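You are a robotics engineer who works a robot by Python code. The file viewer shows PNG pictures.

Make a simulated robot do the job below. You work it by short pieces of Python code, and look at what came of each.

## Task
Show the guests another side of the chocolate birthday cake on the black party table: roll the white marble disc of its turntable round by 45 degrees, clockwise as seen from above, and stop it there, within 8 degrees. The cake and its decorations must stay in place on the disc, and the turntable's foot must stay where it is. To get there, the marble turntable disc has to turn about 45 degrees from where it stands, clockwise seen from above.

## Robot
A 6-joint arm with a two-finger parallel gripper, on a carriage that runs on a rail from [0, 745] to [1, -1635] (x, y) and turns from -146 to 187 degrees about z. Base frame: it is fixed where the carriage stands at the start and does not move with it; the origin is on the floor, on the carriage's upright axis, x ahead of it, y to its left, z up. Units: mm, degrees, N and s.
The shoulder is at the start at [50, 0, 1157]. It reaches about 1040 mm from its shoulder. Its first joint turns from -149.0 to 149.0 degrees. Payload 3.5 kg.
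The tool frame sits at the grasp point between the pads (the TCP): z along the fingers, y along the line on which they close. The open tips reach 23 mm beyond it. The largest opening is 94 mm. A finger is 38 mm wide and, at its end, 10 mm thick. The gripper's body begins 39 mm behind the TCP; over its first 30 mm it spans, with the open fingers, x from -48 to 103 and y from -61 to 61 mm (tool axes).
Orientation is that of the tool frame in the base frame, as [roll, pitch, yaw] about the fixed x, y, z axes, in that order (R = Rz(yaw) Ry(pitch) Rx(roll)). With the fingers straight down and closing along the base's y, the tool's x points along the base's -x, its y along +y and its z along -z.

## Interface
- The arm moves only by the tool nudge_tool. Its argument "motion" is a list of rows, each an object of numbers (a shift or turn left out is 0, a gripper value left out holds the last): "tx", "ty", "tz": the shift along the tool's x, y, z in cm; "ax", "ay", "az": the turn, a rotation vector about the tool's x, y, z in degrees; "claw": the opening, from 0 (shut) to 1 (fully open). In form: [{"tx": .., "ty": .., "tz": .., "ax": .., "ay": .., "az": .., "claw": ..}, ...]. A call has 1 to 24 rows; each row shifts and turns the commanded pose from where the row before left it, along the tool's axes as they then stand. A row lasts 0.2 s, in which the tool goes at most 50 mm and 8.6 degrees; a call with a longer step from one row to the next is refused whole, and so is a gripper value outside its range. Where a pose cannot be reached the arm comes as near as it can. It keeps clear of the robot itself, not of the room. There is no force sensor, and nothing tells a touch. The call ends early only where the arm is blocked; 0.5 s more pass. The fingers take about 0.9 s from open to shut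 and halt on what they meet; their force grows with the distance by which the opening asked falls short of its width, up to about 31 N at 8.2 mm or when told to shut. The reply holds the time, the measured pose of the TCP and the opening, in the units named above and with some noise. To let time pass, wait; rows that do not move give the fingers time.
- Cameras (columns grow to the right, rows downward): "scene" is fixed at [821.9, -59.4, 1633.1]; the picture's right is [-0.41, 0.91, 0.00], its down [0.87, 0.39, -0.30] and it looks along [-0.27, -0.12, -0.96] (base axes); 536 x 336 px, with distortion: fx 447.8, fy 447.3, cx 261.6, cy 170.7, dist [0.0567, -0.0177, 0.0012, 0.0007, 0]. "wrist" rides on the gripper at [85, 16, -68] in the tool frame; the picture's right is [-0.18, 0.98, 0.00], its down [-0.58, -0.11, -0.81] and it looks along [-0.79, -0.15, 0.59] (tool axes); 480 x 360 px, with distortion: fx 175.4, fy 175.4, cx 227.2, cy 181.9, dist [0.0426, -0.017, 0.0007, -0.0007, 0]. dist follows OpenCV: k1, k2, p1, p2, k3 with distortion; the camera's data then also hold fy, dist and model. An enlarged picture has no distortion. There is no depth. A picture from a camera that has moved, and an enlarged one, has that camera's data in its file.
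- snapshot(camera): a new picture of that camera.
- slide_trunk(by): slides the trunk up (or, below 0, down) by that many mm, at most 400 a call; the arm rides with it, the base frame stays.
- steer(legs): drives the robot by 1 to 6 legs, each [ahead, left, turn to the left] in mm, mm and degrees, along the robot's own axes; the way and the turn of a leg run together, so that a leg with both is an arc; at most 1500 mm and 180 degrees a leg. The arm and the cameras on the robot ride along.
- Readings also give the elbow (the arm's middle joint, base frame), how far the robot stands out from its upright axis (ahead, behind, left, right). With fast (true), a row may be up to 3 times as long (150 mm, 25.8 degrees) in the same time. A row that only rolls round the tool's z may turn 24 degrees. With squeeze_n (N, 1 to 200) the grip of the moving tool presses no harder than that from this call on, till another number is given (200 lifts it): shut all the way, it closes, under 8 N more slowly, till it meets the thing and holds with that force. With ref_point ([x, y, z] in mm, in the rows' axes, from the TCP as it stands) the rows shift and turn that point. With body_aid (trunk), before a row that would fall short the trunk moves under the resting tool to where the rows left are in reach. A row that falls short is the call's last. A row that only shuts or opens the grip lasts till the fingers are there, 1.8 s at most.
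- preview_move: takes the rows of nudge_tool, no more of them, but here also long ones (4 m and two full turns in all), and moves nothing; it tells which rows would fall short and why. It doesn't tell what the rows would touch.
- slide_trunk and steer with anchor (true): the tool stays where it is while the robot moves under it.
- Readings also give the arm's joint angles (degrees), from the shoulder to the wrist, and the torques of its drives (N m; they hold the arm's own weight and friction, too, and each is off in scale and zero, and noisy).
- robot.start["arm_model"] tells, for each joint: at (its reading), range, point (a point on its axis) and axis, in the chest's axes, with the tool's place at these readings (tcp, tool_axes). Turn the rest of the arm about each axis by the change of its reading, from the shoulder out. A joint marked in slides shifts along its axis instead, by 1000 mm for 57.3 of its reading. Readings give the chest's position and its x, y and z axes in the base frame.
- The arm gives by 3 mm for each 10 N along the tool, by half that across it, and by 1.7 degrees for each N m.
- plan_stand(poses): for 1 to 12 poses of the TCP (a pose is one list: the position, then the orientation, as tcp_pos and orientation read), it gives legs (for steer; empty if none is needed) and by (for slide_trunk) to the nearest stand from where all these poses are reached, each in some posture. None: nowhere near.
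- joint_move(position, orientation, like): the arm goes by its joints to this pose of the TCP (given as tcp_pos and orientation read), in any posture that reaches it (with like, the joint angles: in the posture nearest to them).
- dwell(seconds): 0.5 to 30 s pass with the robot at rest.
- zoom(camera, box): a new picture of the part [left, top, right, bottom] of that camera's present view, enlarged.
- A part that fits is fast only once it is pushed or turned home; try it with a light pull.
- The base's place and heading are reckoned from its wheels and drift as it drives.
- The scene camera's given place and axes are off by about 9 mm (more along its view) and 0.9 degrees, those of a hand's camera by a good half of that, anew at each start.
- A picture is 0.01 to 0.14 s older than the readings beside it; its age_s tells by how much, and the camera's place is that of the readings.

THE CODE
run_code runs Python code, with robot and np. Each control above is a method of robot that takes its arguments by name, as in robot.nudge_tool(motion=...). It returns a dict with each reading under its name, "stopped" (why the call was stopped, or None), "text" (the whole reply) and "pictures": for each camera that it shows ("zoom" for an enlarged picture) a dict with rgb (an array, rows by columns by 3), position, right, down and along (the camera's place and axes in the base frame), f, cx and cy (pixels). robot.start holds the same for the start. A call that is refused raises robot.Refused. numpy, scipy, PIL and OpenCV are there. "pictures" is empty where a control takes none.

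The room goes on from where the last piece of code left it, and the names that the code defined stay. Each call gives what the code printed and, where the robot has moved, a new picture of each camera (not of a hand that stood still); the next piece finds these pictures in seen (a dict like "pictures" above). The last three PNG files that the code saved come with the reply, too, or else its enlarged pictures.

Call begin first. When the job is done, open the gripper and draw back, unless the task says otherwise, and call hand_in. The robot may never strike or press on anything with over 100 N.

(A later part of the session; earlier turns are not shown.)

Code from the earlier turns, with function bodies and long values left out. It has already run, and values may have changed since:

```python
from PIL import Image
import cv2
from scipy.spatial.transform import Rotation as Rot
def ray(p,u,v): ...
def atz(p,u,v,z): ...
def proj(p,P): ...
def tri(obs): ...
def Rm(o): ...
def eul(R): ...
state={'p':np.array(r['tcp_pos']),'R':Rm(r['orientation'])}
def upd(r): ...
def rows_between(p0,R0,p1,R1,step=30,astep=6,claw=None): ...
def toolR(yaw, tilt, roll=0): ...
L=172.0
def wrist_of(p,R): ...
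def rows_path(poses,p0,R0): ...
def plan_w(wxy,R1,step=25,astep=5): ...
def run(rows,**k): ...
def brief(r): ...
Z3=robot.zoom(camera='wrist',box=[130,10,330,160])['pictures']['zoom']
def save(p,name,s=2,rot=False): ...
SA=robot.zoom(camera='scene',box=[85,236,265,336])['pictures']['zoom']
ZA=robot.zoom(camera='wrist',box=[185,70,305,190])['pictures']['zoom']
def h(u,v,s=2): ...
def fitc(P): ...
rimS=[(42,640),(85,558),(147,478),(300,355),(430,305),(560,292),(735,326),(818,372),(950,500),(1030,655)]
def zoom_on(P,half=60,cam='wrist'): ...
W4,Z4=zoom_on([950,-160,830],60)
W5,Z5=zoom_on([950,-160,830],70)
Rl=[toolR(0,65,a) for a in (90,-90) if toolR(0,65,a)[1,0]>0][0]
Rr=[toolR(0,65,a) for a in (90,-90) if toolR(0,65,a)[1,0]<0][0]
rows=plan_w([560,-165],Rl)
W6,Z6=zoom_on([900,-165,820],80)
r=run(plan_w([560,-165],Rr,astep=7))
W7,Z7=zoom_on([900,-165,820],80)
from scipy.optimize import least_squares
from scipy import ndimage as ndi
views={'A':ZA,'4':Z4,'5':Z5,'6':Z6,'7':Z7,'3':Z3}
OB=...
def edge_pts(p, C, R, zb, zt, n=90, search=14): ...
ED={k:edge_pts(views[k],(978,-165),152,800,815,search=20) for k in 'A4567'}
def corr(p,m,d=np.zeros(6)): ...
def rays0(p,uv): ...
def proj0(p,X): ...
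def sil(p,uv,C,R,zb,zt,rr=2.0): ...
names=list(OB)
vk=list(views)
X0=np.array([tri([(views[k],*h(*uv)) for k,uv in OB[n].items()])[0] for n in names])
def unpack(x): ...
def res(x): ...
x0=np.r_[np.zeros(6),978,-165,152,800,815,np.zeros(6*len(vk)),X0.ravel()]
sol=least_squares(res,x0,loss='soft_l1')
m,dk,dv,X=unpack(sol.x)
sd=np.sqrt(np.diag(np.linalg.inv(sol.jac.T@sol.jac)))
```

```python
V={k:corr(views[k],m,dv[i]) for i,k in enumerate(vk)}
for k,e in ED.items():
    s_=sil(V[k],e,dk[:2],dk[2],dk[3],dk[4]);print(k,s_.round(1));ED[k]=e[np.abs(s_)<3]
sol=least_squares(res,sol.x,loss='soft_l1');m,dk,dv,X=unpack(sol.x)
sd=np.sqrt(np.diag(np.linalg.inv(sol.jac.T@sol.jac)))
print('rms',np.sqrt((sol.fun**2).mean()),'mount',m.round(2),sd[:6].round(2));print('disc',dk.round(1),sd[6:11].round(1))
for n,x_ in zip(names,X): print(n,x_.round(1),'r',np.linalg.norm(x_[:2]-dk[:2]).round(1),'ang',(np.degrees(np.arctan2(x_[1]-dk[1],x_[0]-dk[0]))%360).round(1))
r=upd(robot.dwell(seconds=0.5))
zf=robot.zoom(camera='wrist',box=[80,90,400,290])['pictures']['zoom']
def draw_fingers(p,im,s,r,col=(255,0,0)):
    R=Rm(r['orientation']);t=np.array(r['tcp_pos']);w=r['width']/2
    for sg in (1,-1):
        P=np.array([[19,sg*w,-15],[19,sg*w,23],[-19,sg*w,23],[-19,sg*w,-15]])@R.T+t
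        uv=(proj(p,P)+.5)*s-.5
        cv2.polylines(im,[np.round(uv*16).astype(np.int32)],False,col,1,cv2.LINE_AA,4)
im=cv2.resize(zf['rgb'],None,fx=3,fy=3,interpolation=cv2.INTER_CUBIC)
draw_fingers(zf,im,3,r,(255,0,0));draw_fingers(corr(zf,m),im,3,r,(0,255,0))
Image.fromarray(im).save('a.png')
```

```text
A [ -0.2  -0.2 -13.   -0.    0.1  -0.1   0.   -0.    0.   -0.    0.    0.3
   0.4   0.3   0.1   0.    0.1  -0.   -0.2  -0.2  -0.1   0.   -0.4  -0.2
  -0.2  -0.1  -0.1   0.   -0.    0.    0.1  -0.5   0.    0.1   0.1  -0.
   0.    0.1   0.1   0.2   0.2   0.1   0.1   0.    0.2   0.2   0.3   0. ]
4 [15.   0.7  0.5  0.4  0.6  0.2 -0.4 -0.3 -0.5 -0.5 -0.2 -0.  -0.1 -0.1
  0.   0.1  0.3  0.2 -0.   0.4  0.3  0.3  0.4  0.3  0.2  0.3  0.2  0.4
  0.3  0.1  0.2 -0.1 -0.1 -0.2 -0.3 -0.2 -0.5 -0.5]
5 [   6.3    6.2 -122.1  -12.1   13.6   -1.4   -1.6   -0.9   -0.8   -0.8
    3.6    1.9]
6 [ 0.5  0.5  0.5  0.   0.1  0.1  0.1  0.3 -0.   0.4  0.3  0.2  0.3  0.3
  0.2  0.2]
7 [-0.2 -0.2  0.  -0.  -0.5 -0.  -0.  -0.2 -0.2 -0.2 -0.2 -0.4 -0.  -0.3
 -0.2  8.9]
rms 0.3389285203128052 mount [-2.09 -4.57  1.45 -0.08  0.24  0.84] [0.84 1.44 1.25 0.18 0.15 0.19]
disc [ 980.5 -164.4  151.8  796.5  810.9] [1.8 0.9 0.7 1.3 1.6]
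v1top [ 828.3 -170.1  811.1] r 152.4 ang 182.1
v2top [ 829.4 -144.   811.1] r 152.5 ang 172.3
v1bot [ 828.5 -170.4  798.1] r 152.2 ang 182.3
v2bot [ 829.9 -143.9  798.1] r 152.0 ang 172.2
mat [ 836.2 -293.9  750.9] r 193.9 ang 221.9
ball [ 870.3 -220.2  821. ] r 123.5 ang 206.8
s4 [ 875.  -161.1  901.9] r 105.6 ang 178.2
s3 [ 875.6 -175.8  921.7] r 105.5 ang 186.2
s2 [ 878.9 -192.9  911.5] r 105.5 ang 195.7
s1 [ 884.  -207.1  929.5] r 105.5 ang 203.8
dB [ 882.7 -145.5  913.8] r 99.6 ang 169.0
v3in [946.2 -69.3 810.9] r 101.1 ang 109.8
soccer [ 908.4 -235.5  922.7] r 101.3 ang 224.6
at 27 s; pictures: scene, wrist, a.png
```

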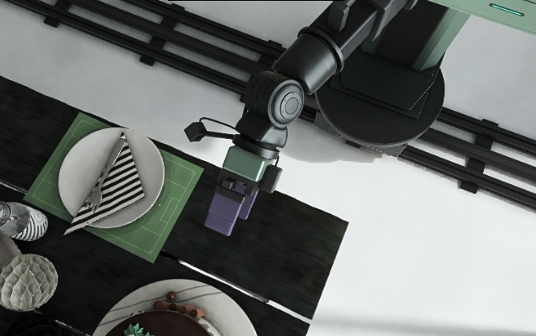

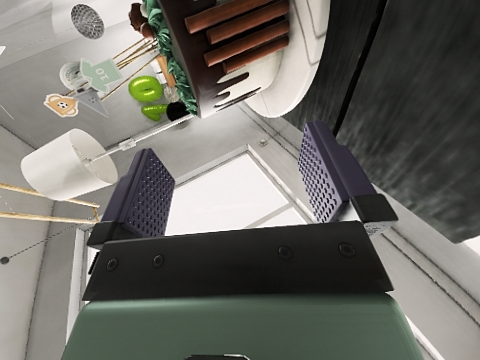

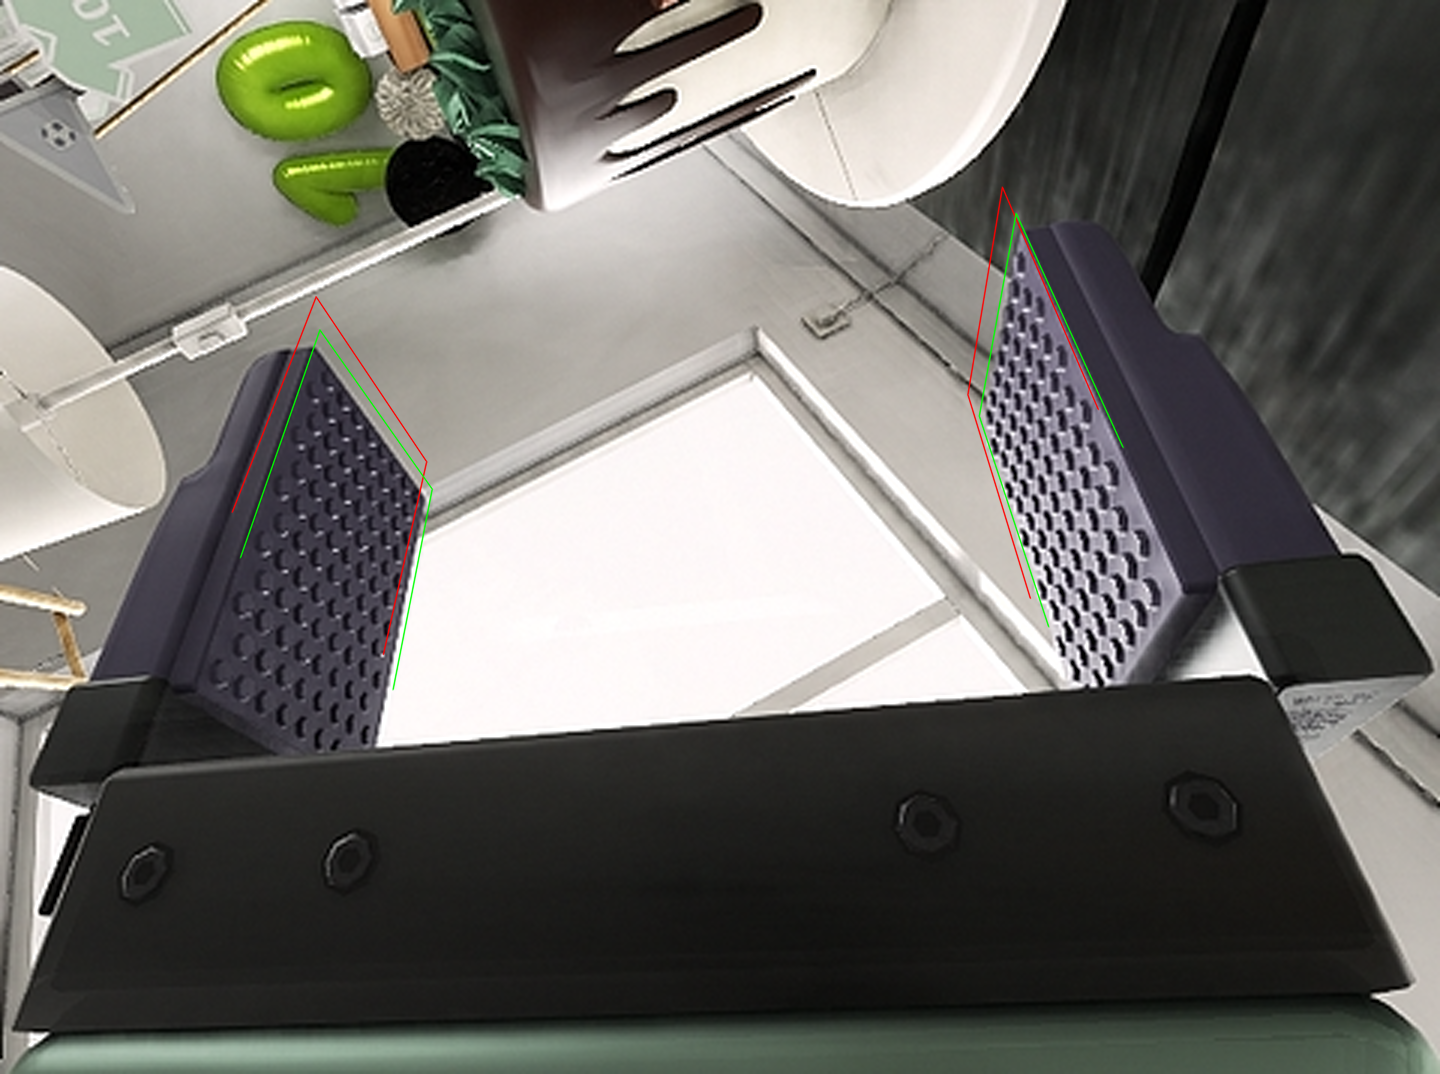

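```python
C=dk[:2].copy();RD=152.0;ZB,ZT=796.5,811.2;TILT=68
def pose_at(theta,rt):
    R=toolR(theta-180,TILT,-90);p=C+rt*np.array([np.cos(np.radians(theta)),np.sin(np.radians(theta))])
    return p-L*R[:2,2],R
w,R=pose_at(180,218)
rows=plan_w(w,R);rows[0]['claw']=0.47;rows+=[{}]*3
r=run(rows);brief(r)
r=upd(robot.slide_trunk(by=-120));brief(r)
r=upd(robot.dwell(seconds=1));brief(r)
```

```text
{'t': 27.9, 'tcp_pos': [761.0, -165.7, 982.2], 'orientation': [-111.8, 0.2, -90.2], 'width': 44.1, 'joint angles': [16.6, 0.0, 5.0, 5.2, 35.3, -27.1, -128.2], 'joint torques': [-0.18, 0.02, 0.3, 0.25, 0.2, 0.7, 0.01], 'chest position': [-0.3, -0.2, 1047.2], 'stopped': None}
{'t': 29.8, 'tcp_pos': [762.6, -165.9, 863.7], 'orientation': [-111.9, 0.2, -90.1], 'width': 44.1, 'joint angles': [16.6, 0.0, 5.0, 5.2, 35.0, -27.2, -128.0], 'joint torques': [-0.27, 0.03, 0.23, 0.16, 0.17, 0.72, 0.03], 'chest position': [0.0, 0.8, 927.5], 'stopped': None}
{'t': 30.8, 'tcp_pos': [762.6, -165.9, 863.7], 'orientation': [-111.9, 0.2, -90.1], 'width': 44.1, 'joint angles': [16.6, 0.0, 5.0, 5.2, 35.0, -27.2, -128.0], 'joint torques': [-0.05, 0.05, 0.06, 0.01, 0.26, 0.77, -0.02], 'chest position': [0.0, 0.8, 927.4], 'stopped': None}
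at 31 s; pictures: scene, wrist
```

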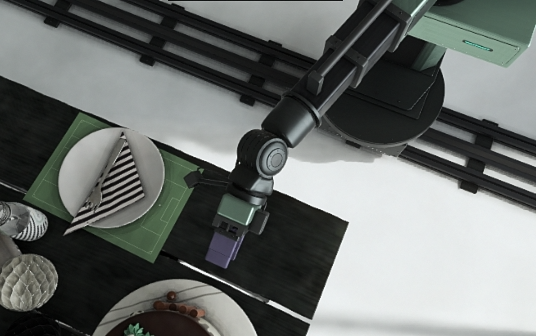

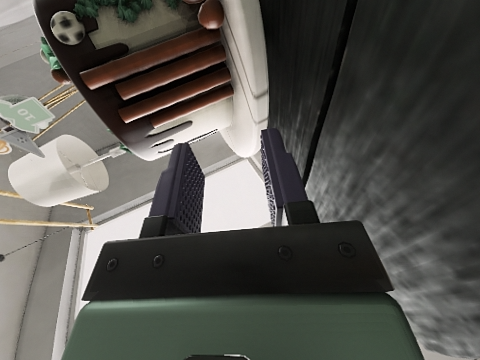

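```python
r=upd(robot.slide_trunk(by=810.5-state['p'][2]));r=upd(robot.dwell(seconds=1));brief(r)
def overlay(p,r,name,s=2):
    q=corr(p,m);im=cv2.resize(p['rgb'],None,fx=s,fy=s,interpolation=cv2.INTER_CUBIC)
    a=np.radians(np.arange(0,360,2))
    for z,col in ((ZB,(0,128,255)),(ZT,(255,0,0))):
        P=np.c_[C[0]+RD*np.cos(a),C[1]+RD*np.sin(a),np.full_like(a,z)]
        d=P-q['position'];P=P[d@q['along']>0.4*np.linalg.norm(d,axis=1)]
        for u,v in (proj(q,P)+.5)*s-.5: cv2.circle(im,(int(round(u)),int(round(v))),1,col,-1)
    draw_fingers(q,im,s,r,(0,255,0));Image.fromarray(im).save(name)
Z8=robot.zoom(camera='wrist',box=[100,0,380,210])['pictures']['zoom'];overlay(Z8,r,'a.png')
```

```text
{'t': 33.0, 'tcp_pos': [762.5, -166.0, 810.7], 'orientation': [-111.8, 0.2, -90.1], 'width': 44.1, 'joint angles': [16.6, 0.0, 5.0, 5.2, 35.2, -27.1, -128.1], 'joint torques': [-0.04, 0.03, -0.2, -0.24, 0.26, 0.77, -0.04], 'chest position': [-0.8, -0.3, 874.4], 'stopped': None}
at 33 s; pictures: scene, wrist, a.png
```

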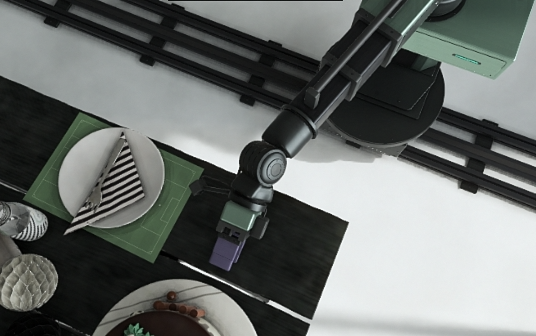

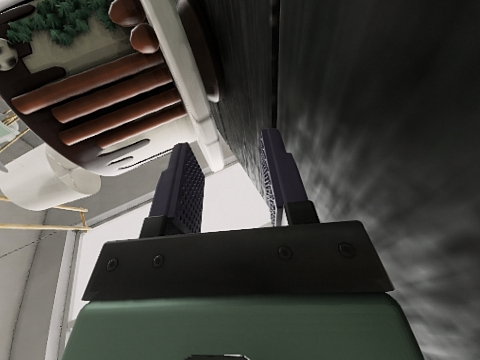

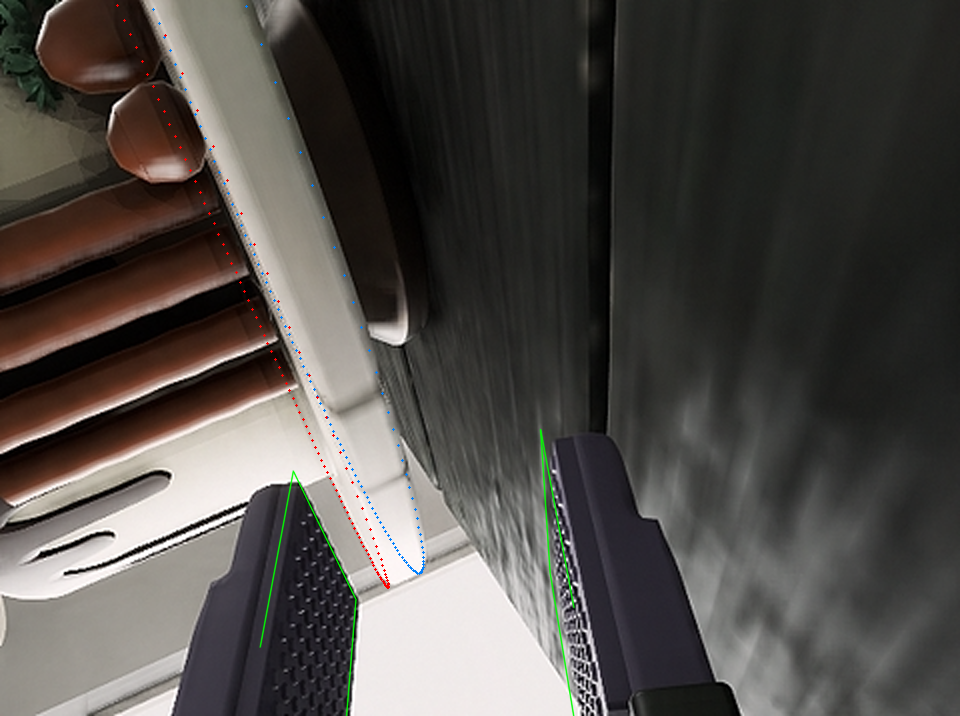

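```python
w,R=pose_at(180,156)
r=run(plan_w(w,R,step=6)+[{}]*2);brief(r)
Z9=robot.zoom(camera='wrist',box=[110,50,350,230])['pictures']['zoom'];overlay(Z9,r,'a.png')
S9=robot.zoom(camera='scene',box=[85,216,285,336])['pictures']['zoom'];save(S9,'b.png')
```

```text
{'t': 35.7, 'tcp_pos': [822.7, -164.7, 808.9], 'orientation': [-111.8, 0.2, -90.1], 'width': 44.1, 'joint angles': [14.9, 0.0, 6.6, 6.8, 32.2, -26.2, -124.9], 'joint torques': [-0.44, 0.04, -0.32, -0.2, 0.24, 0.82, -0.01], 'chest position': [-0.8, 0.5, 873.0], 'stopped': None}
at 36 s; pictures: scene, wrist, a.png, b.png
```

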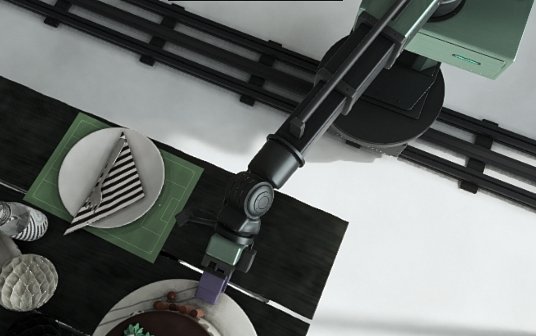

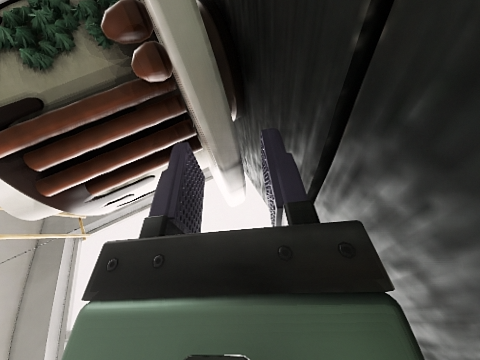

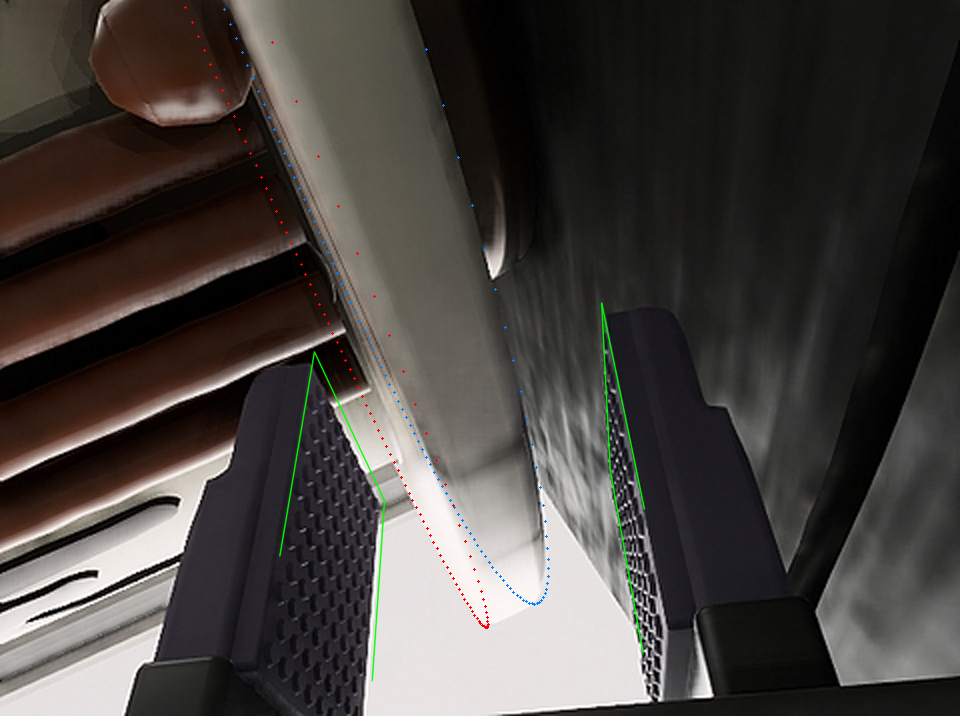

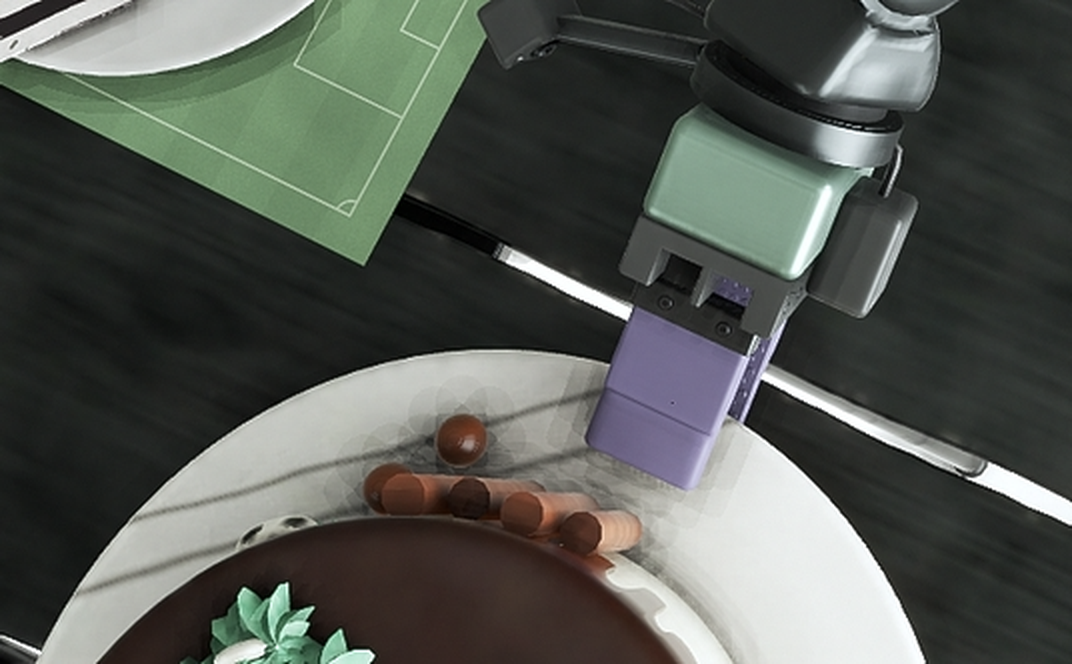

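```python
r=run([{'claw':27/94.},{},{},{}],squeeze_n=6);brief(r)
r=upd(robot.dwell(seconds=0.6));brief(r)
Z10=robot.zoom(camera='wrist',box=[160,110,300,215])['pictures']['zoom'];overlay(Z10,r,'a.png');save(Z10,'b.png')
def gaps(r):
    R=Rm(r['orientation']);t=np.array(r['tcp_pos']);w=r['width']/2
    up=t+R@np.array([0,-w,22]);lo=t+R@np.array([0,w,0]);n=-R[:,1]
    u=(t[:2]-C)/np.linalg.norm(t[:2]-C);e=np.r_[C+RD*u,ZB]
    return round(up[2]-ZT,1),round((e-lo)@n,1),'tip r',round(np.linalg.norm(up[:2]-C),1)
print(gaps(r))
```

```text
{'t': 38.1, 'tcp_pos': [822.6, -164.7, 809.1], 'orientation': [-111.8, 0.0, -89.9], 'width': 26.8, 'joint angles': [14.9, 0.0, 6.7, 6.8, 32.9, -26.3, -125.9], 'joint torques': [-0.1, 0.03, -0.21, 0.03, 0.23, 0.8, -0.02], 'chest position': [-0.8, 0.5, 873.0], 'stopped': None}
{'t': 38.7, 'tcp_pos': [822.6, -164.7, 809.1], 'orientation': [-111.8, 0.0, -89.9], 'width': 26.8, 'joint angles': [14.9, 0.0, 6.6, 6.8, 32.9, -26.3, -125.9], 'joint torques': [-0.13, 0.03, -0.01, -0.19, 0.23, 0.8, -0.02], 'chest position': [-0.8, 0.5, 873.0], 'stopped': None}
(np.float64(2.2), np.float64(3.9), 'tip r', np.float64(132.5))
at 39 s; pictures: scene, wrist, a.png, b.png
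```

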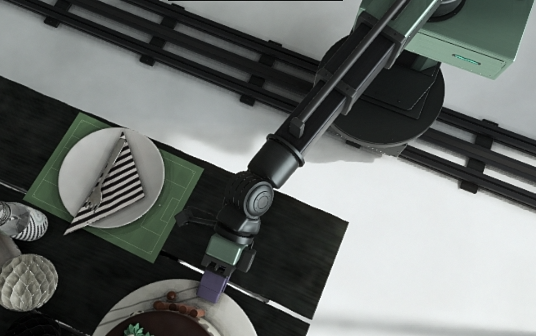

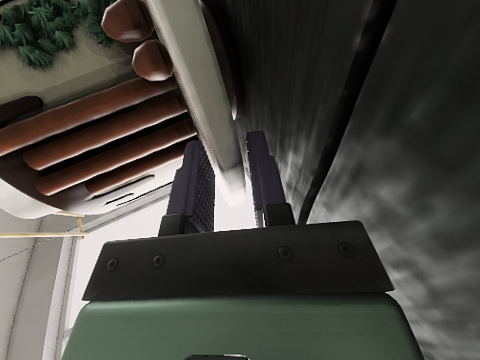

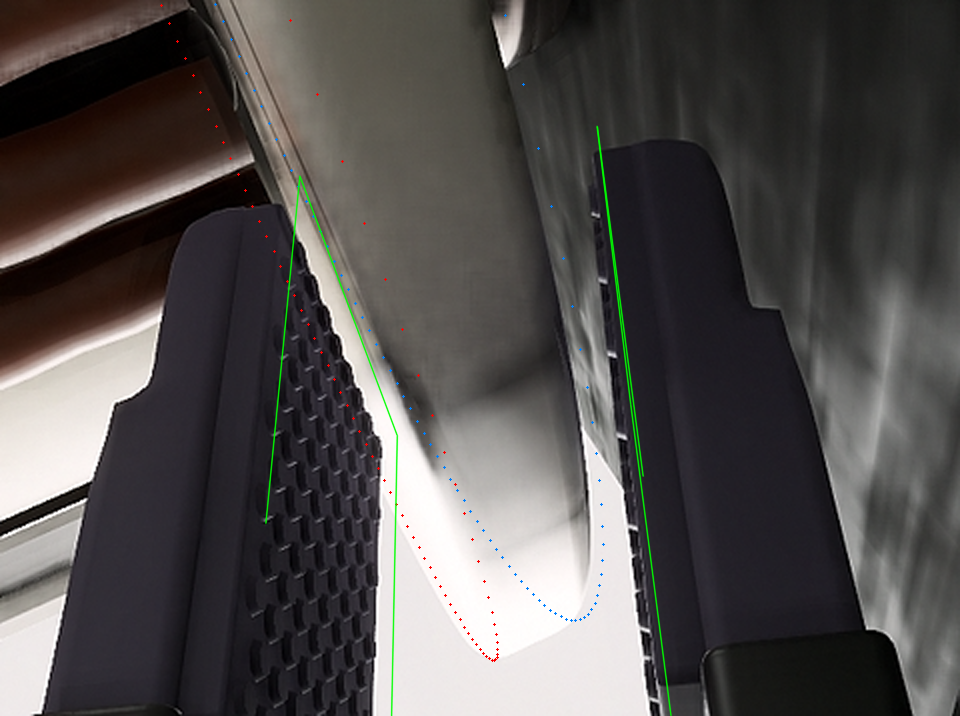

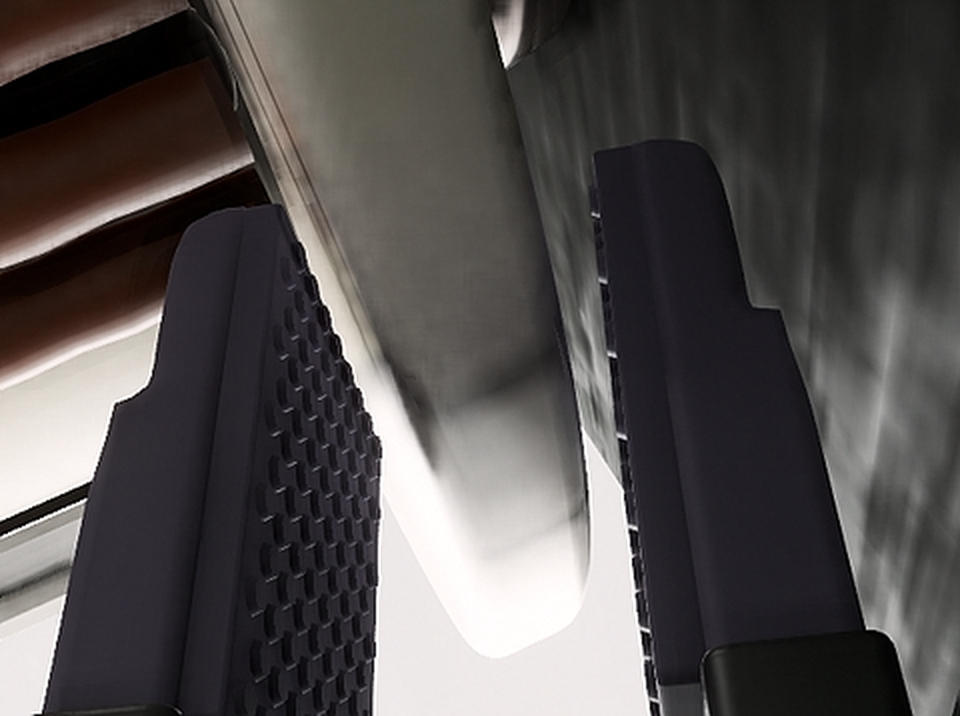

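```python
r=run([{'claw':0}]+[{}]*4,squeeze_n=6);brief(r)
r=upd(robot.dwell(seconds=0.6));brief(r);print(gaps(r))
Z11=robot.zoom(camera='wrist',box=[160,110,300,215])['pictures']['zoom'];overlay(Z11,r,'a.png')
def arc_rows(deg,n):
    # turn the tool about the disc's upright axis, clockwise from above for deg>0
    p0,R0=state['p'],state['R'];c=np.r_[C,p0[2]];poses=[]
    for i in range(1,n+1):
        s=i/n
        Q=Rot.from_euler('z',-deg*s,degrees=True).as_matrix();poses.append((c+Q@(p0-c),Q@R0))
    return rows_path(poses,p0,R0)
print(robot.preview_move(motion=arc_rows(45,24))['text'])
```

```text
{'t': 40.7, 'tcp_pos': [824.2, -164.4, 809.1], 'orientation': [-111.7, 0.1, -89.9], 'width': 22.8, 'joint angles': [14.9, 0.0, 6.6, 6.8, 33.2, -26.2, -126.1], 'joint torques': [0.03, 0.04, -0.44, -0.93, 0.18, 0.71, -0.07], 'chest position': [-0.8, 0.5, 873.0], 'stopped': None}
{'t': 41.3, 'tcp_pos': [824.2, -164.4, 809.1], 'orientation': [-111.7, 0.1, -89.9], 'width': 22.8, 'joint angles': [14.9, 0.0, 6.6, 6.8, 33.2, -26.2, -126.1], 'joint torques': [-0.01, 0.04, -0.56, -0.46, 0.17, 0.76, -0.06], 'chest position': [-0.8, 0.5, 873.0], 'stopped': None}
(np.float64(0.4), np.float64(1.3), 'tip r', np.float64(131.6))
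every row is in reach
at 41 s; pictures: scene, wrist, a.png
```

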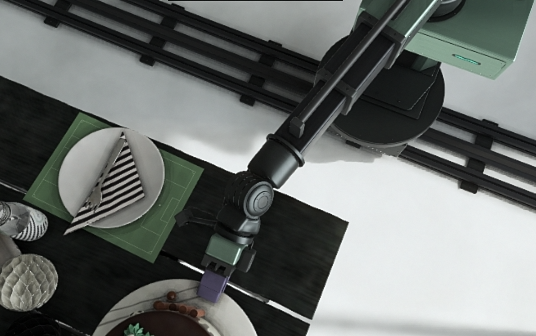

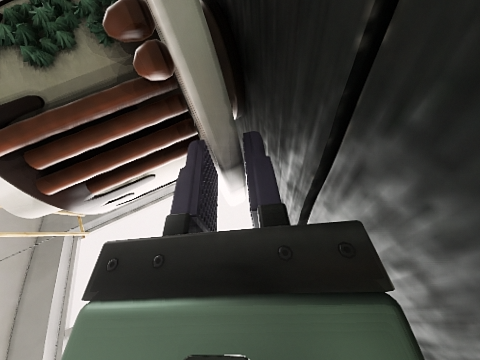

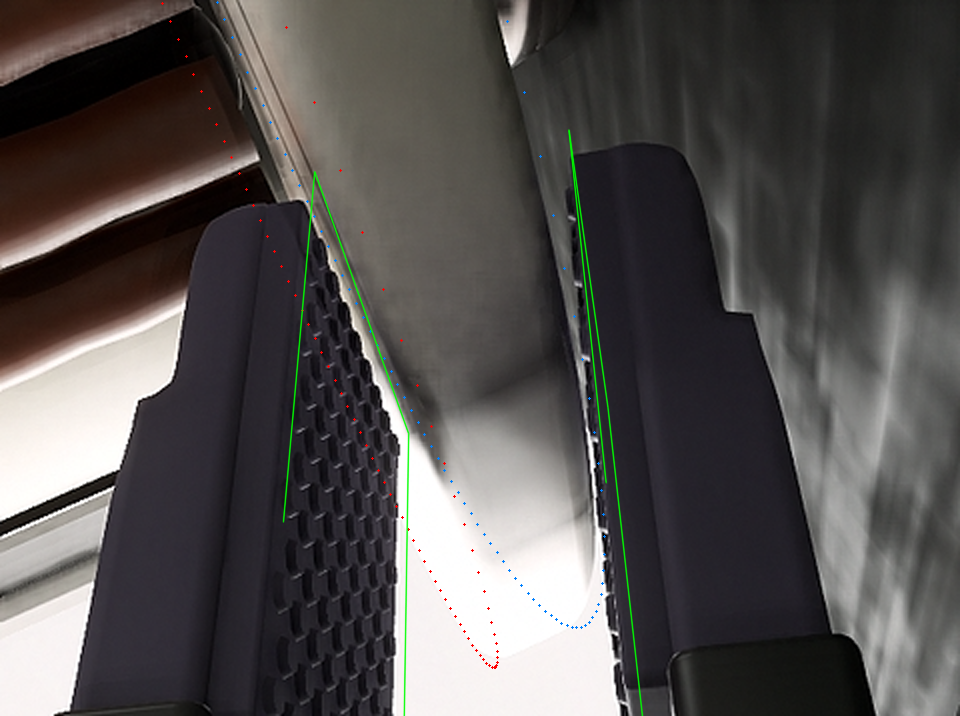

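```python
G0=robot.snapshot(camera='wrist')['pictures']['wrist'];p_grip=state['p'].copy();R_grip=state['R'].copy()
r=run(arc_rows(10,10)+[{}],squeeze_n=6);brief(r);print(gaps(r))
def polar(p): d=p[:2]-C;return round(np.linalg.norm(d),1),round(np.degrees(np.arctan2(d[1],d[0]))%360,1)
print(polar(p_grip),polar(state['p']))
def scene_check(name):
    z=robot.zoom(camera='scene',box=[85,216,285,336])['pictures']['zoom'];save(z,name);return z
S12=scene_check('a.png')
```

```text
{'t': 43.6, 'tcp_pos': [825.7, -137.7, 809.2], 'orientation': [-112.1, -0.1, -100.2], 'width': 22.8, 'joint angles': [10.0, 0.0, 6.5, 6.6, -0.4, -22.1, -89.5], 'joint torques': [-0.7, 0.05, 3.04, 3.22, -0.05, 1.72, -0.03], 'chest position': [-0.5, 0.9, 874.9], 'stopped': None}
(np.float64(0.3), np.float64(1.5), 'tip r', np.float64(132.4))
(np.float64(156.3), np.float64(180.0)) (np.float64(157.1), np.float64(170.2))
at 44 s; pictures: scene, wrist, a.png
```

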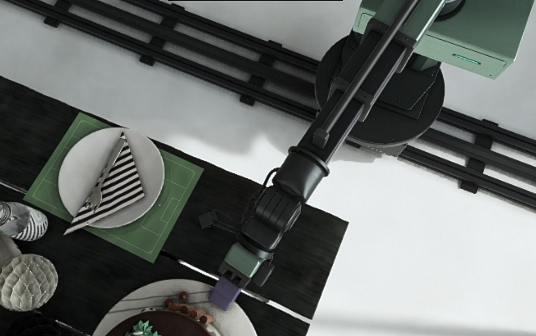

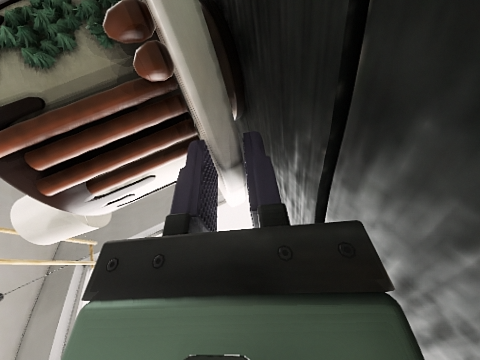

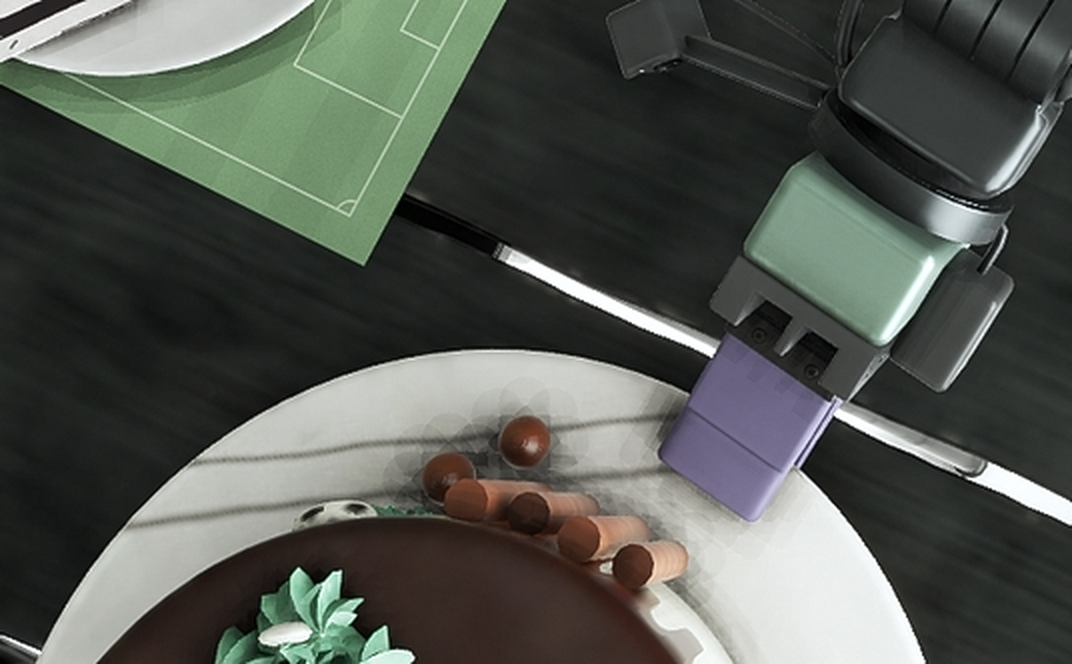

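```python
r=run(arc_rows(17,17)+[{}],squeeze_n=6);brief(r);print(gaps(r),polar(state['p']))
S13=scene_check('a.png')
```

```text
{'t': 47.3, 'tcp_pos': [839.2, -92.8, 810.0], 'orientation': [-112.0, -0.2, -117.2], 'width': 22.7, 'joint angles': [1.8, 0.0, 7.0, 7.2, -46.7, -33.1, -38.4], 'joint torques': [0.71, 0.03, 2.34, 2.29, -0.73, 1.12, -0.11], 'chest position': [-0.4, 1.0, 874.9], 'stopped': None}
(np.float64(1.1), np.float64(1.2), 'tip r', np.float64(133.8)) (np.float64(158.4), np.float64(153.1))
at 47 s; pictures: scene, wrist, a.png
```

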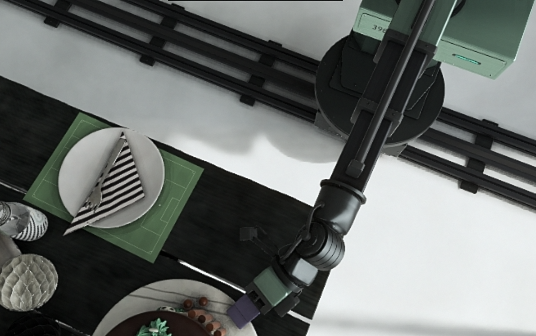

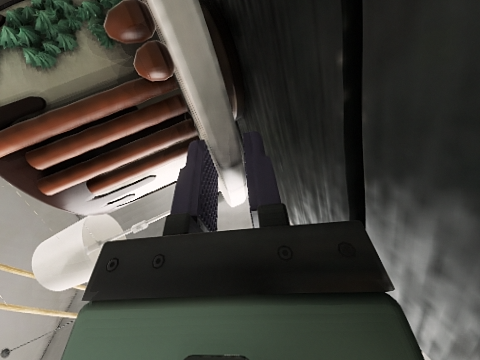

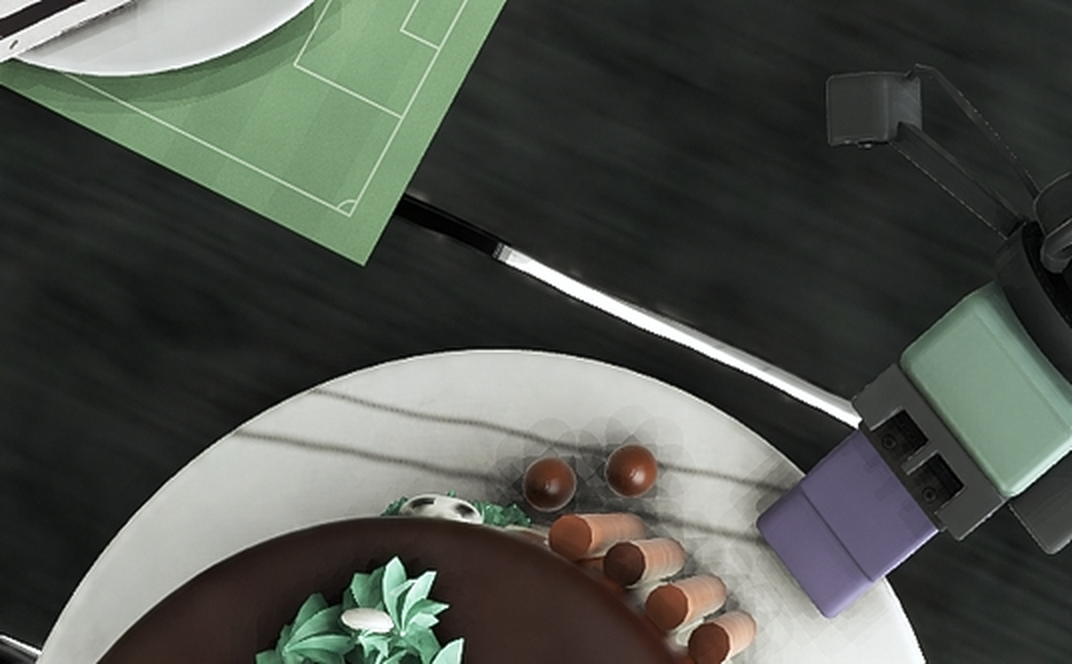

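```python
rest=polar(state['p'])[1]-135.0
r=run(arc_rows(rest,18)+[{}]*3,squeeze_n=6);brief(r);print(gaps(r),polar(state['p']))
r=upd(robot.dwell(seconds=1))
S14=scene_check('a.png')
```

```text
{'t': 51.6, 'tcp_pos': [870.1, -51.6, 810.1], 'orientation': [-112.1, 0.1, -135.3], 'width': 22.7, 'joint angles': [-5.0, 0.0, 8.8, 9.0, -62.1, -53.7, -17.4], 'joint torques': [0.89, 0.02, 1.94, 2.31, -0.74, 0.5, -0.07], 'chest position': [-0.7, 1.0, 875.0], 'stopped': None}
(np.float64(1.1), np.float64(1.0), 'tip r', np.float64(133.2)) (np.float64(157.9), np.float64(134.4))
at 53 s; pictures: scene, wrist, a.png
```

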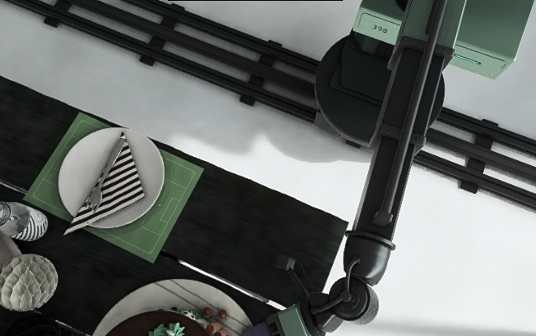

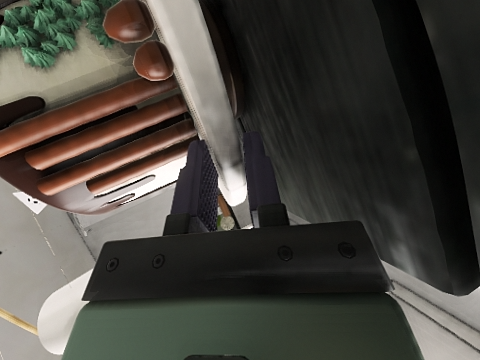

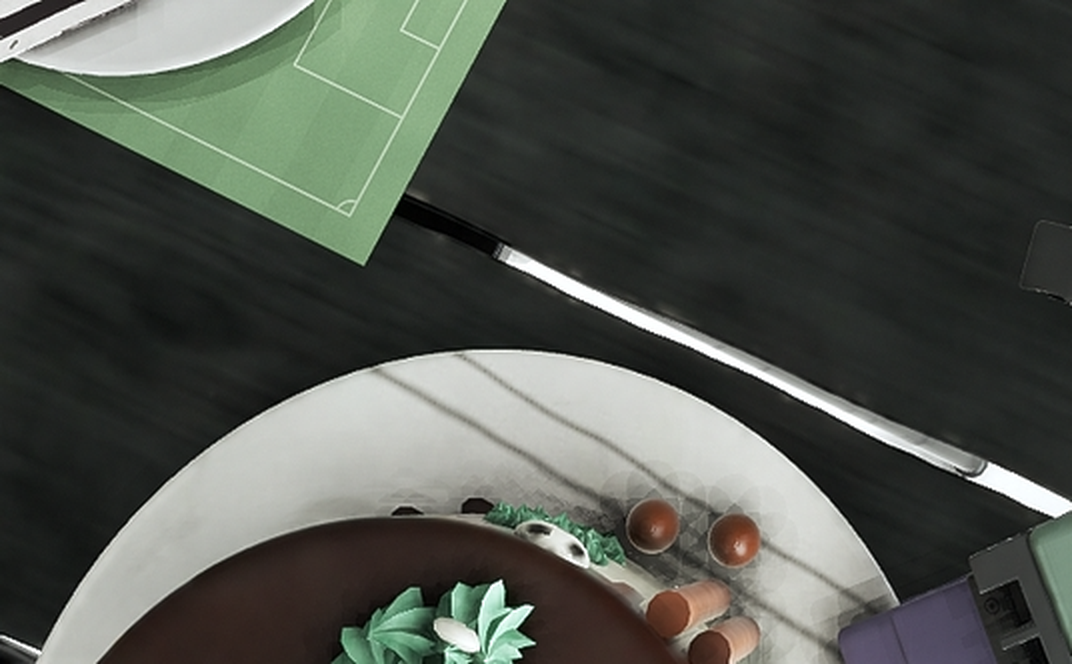

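```python
Cs=fitc([atz(SA,*h(*q),ZT) for q in rimS])[0]
def ang(p,uv,z=ZT):
    d=atz(p,*h(*uv),z)[:2]-Cs;return np.degrees(np.arctan2(d[1],d[0]))%360,np.linalg.norm(d)
for n,a,b,z in (('vein1',(147,481),(458,355),ZT),('vein2',(85,564),(373,370),ZT),('ball',(513,392),(734,540),821)):
    a_,b_=ang(SA,a,z),ang(S14,b,z);print(n,np.round(a_,1),np.round(b_,1),'cw',round(a_[0]-b_[0],1))
r=run([{'claw':0.47}]+[{}]*4,squeeze_n=6);brief(r);print(gaps(r))
th=polar(state['p'])[1]
w,R=pose_at(th,225)
rows=plan_w(w,R,step=7)+[{}]
print(robot.preview_move(motion=rows)['text'])
if r['width']>40:
    r=run(rows);brief(r);print(polar(state['p']))
S15=scene_check('a.png')
```

```text
vein1 [254.3 150.1] [209.2 148.8] cw 45.1
vein2 [264.9 149.9] [220. 149.] cw 44.9
ball [208.  121.6] [162.3 121.3] cw 45.7
{'t': 54.9, 'tcp_pos': [870.1, -51.6, 809.6], 'orientation': [-112.3, 0.1, -135.3], 'width': 44.7, 'joint angles': [-4.9, 0.0, 8.8, 9.0, -61.9, -53.7, -17.5], 'joint torques': [0.29, 0.04, 0.32, 0.27, -0.68, 0.23, -0.05], 'chest position': [-0.6, 0.9, 874.9], 'stopped': None}
(np.float64(10.7), np.float64(12.4), 'tip r', np.float64(129.0))
every row is in reach
{'t': 57.3, 'tcp_pos': [822.2, -3.7, 809.4], 'orientation': [-111.6, -0.1, -135.3], 'width': 44.7, 'joint angles': [-9.4, 0.0, 7.6, 7.8, -64.1, -57.6, -14.7], 'joint torques': [0.42, 0.05, 0.08, 0.39, -0.75, 0.32, -0.06], 'chest position': [0.3, -0.9, 873.8], 'stopped': None}
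(np.float64(225.6), np.float64(134.6))
at 57 s; pictures: scene, wrist, a.png
```

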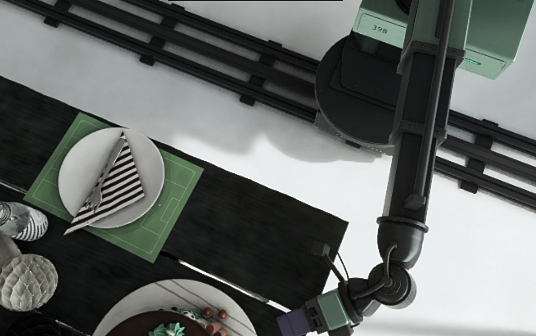

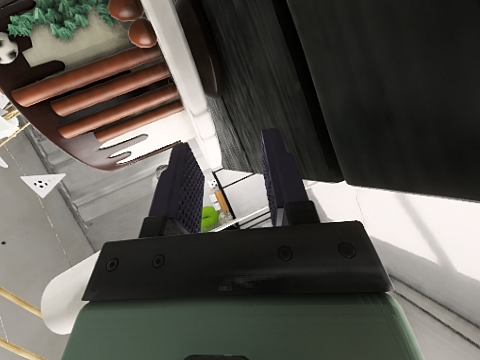

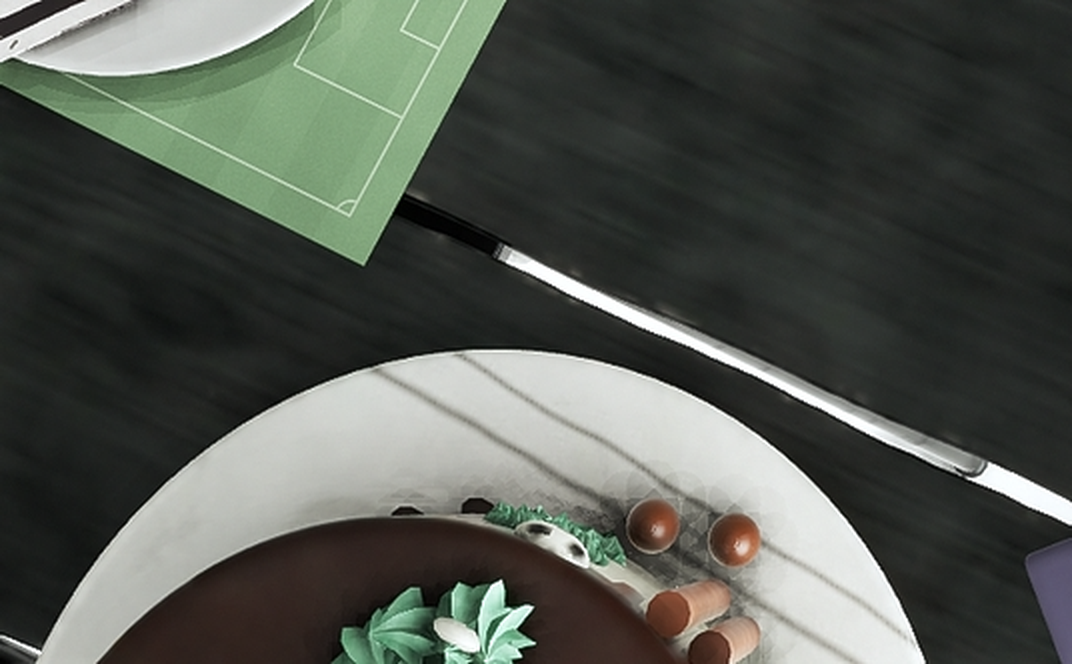

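```python
w=wrist_of(state['p'],state['R'])[:2]
r=run(plan_w(w+np.array([-90,0]),state['R'],step=15));brief(r)
r=upd(robot.slide_trunk(by=283));brief(r)
rows=plan_w([480,-160],toolR(0,15));rows[0]['claw']=1.0
print(len(rows),robot.preview_move(motion=rows[:24])['text'])
r=run(rows,squeeze_n=200);r=upd(robot.dwell(seconds=3));brief(r)
W16,Z16=zoom_on([950,-160,870],85);save(Z16,'a.png',rot=True)
SB=robot.zoom(camera='scene',box=[85,236,265,336])['pictures']['zoom'];save(SB,'b.png')
# the disc's outline before and after, in the fixed camera
for nm,p in (('before',SA),('after',SB)):
    e=edge_pts(p,Cs,149.5,ZT-1,ZT,n=240,search=12);print(nm,len(e),fitc([atz(p,u,v,ZT) for u,v in e]))
```

```text
{'t': 59.0, 'tcp_pos': [732.9, -2.8, 808.4], 'orientation': [-111.5, -0.1, -135.3], 'width': 44.7, 'joint angles': [-10.9, 0.0, 5.1, 5.2, -64.6, -58.9, -13.9], 'joint torques': [-0.6, 0.04, 0.1, 0.05, -0.86, 0.17, 0.03], 'chest position': [0.3, -0.9, 873.8], 'stopped': None}
{'t': 62.7, 'tcp_pos': [731.6, -3.4, 1092.2], 'orientation': [-111.6, -0.2, -135.3], 'width': 44.7, 'joint angles': [-10.9, 0.0, 5.1, 5.2, -64.6, -59.0, -13.9], 'joint torques': [0.03, 0.03, -0.07, -0.24, -0.88, 0.32, 0.03], 'chest position': [-0.6, -0.2, 1156.4], 'stopped': None}
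16 every row is in reach
{'t': 69.3, 'tcp_pos': [522.8, -161.8, 990.5], 'orientation': [180.0, 15.1, -180.0], 'width': 94.0, 'joint angles': [20.5, 0.0, 1.6, 1.7, 5.4, -75.9, -21.2], 'joint torques': [0.08, 0.04, 0.07, 0.01, 0.11, 0.23, 0.01], 'chest position': [-0.3, -0.1, 1155.9], 'stopped': None}
before 91 (array([ 973.37244671, -154.17020202]), np.float64(152.4170950564129), np.float64(0.07759733550648977))
after 94 (array([ 973.38973417, -154.16731835]), np.float64(152.43007114947628), np.float64(0.0774401359839763))
at 69 s; pictures: scene, wrist, a.png, b.png
```

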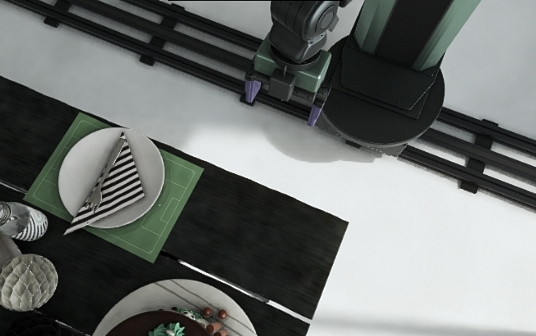

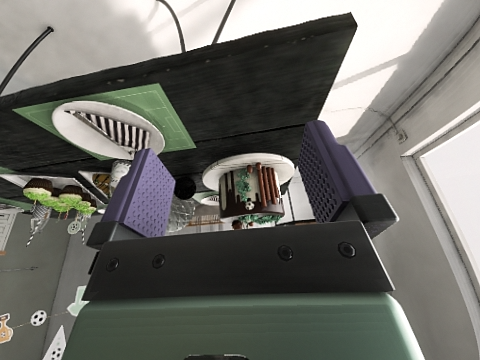

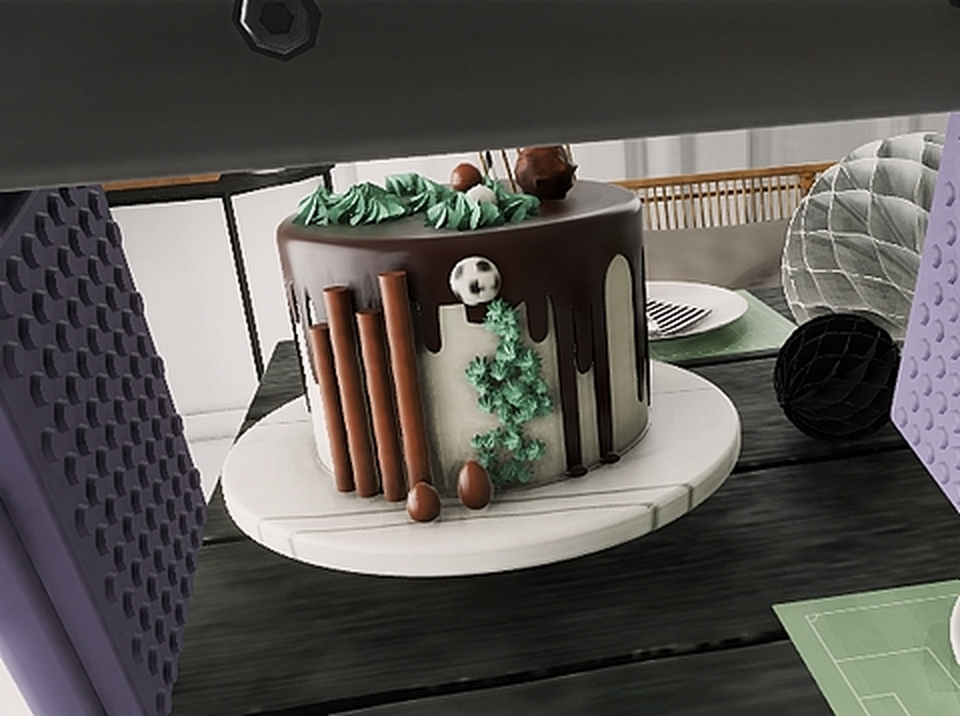

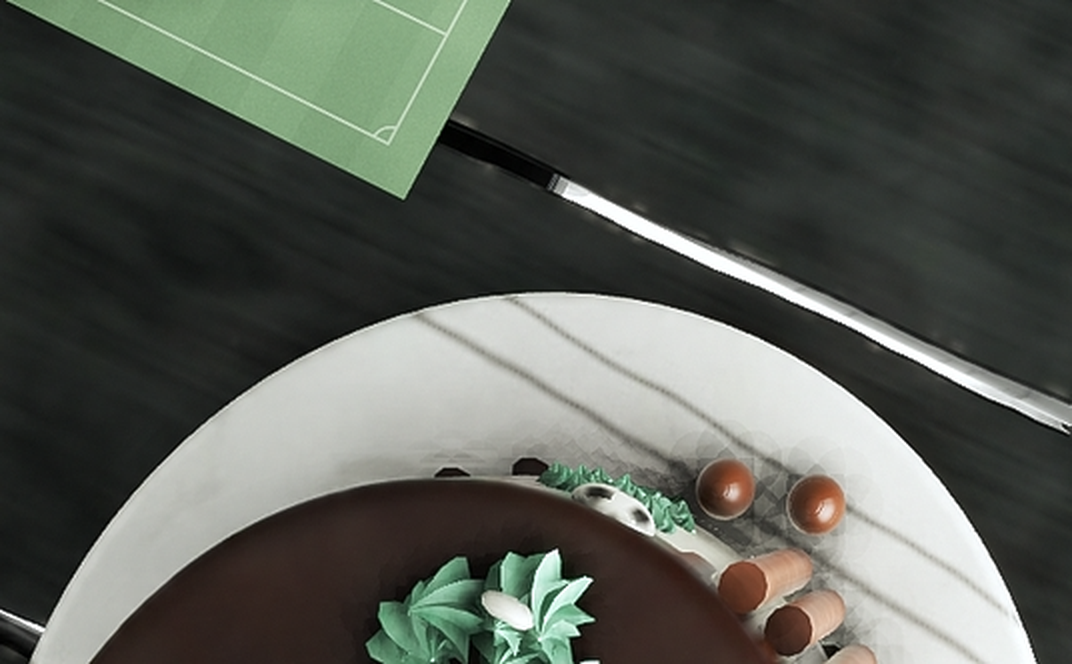

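```python
Cs=np.array([973.4,-154.2])
for n,a,b,z in (('vein1',(147,481),(508,297),ZT),('vein2',(85,564),(415,315),ZT),('ball',(513,392),(816,504),821),('stick1',(447,453),(745,586),929.5)):
    a_,b_=ang(SA,a,z),ang(SB,b,z);print(n,np.round(a_,1),np.round(b_,1),'cw',round(a_[0]-b_[0],1))
r=run(plan_w([480,-160],toolR(0,35)));brief(r)
W17,Z17=zoom_on([980,-165,960],110);save(Z17,'a.png',rot=True)
```

```text
vein1 [253.8 151.7] [209.2 151.5] cw 44.5
vein2 [264.3 151.2] [219.8 151.2] cw 44.5
ball [208.  123.7] [163.1 122.9] cw 44.9
stick1 [205.8 105.5] [159.7 104. ] cw 46.1
{'t': 70.5, 'tcp_pos': [580.7, -158.3, 1013.4], 'orientation': [179.8, 34.9, 179.5], 'width': 94.0, 'joint angles': [20.1, 0.0, 1.6, 1.8, 13.3, -57.5, -23.6], 'joint torques': [0.2, 0.04, 0.03, -0.07, 0.28, 0.59, -0.03], 'chest position': [0.9, -0.7, 1156.0], 'stopped': None}
at 71 s; pictures: scene, wrist, a.png
```

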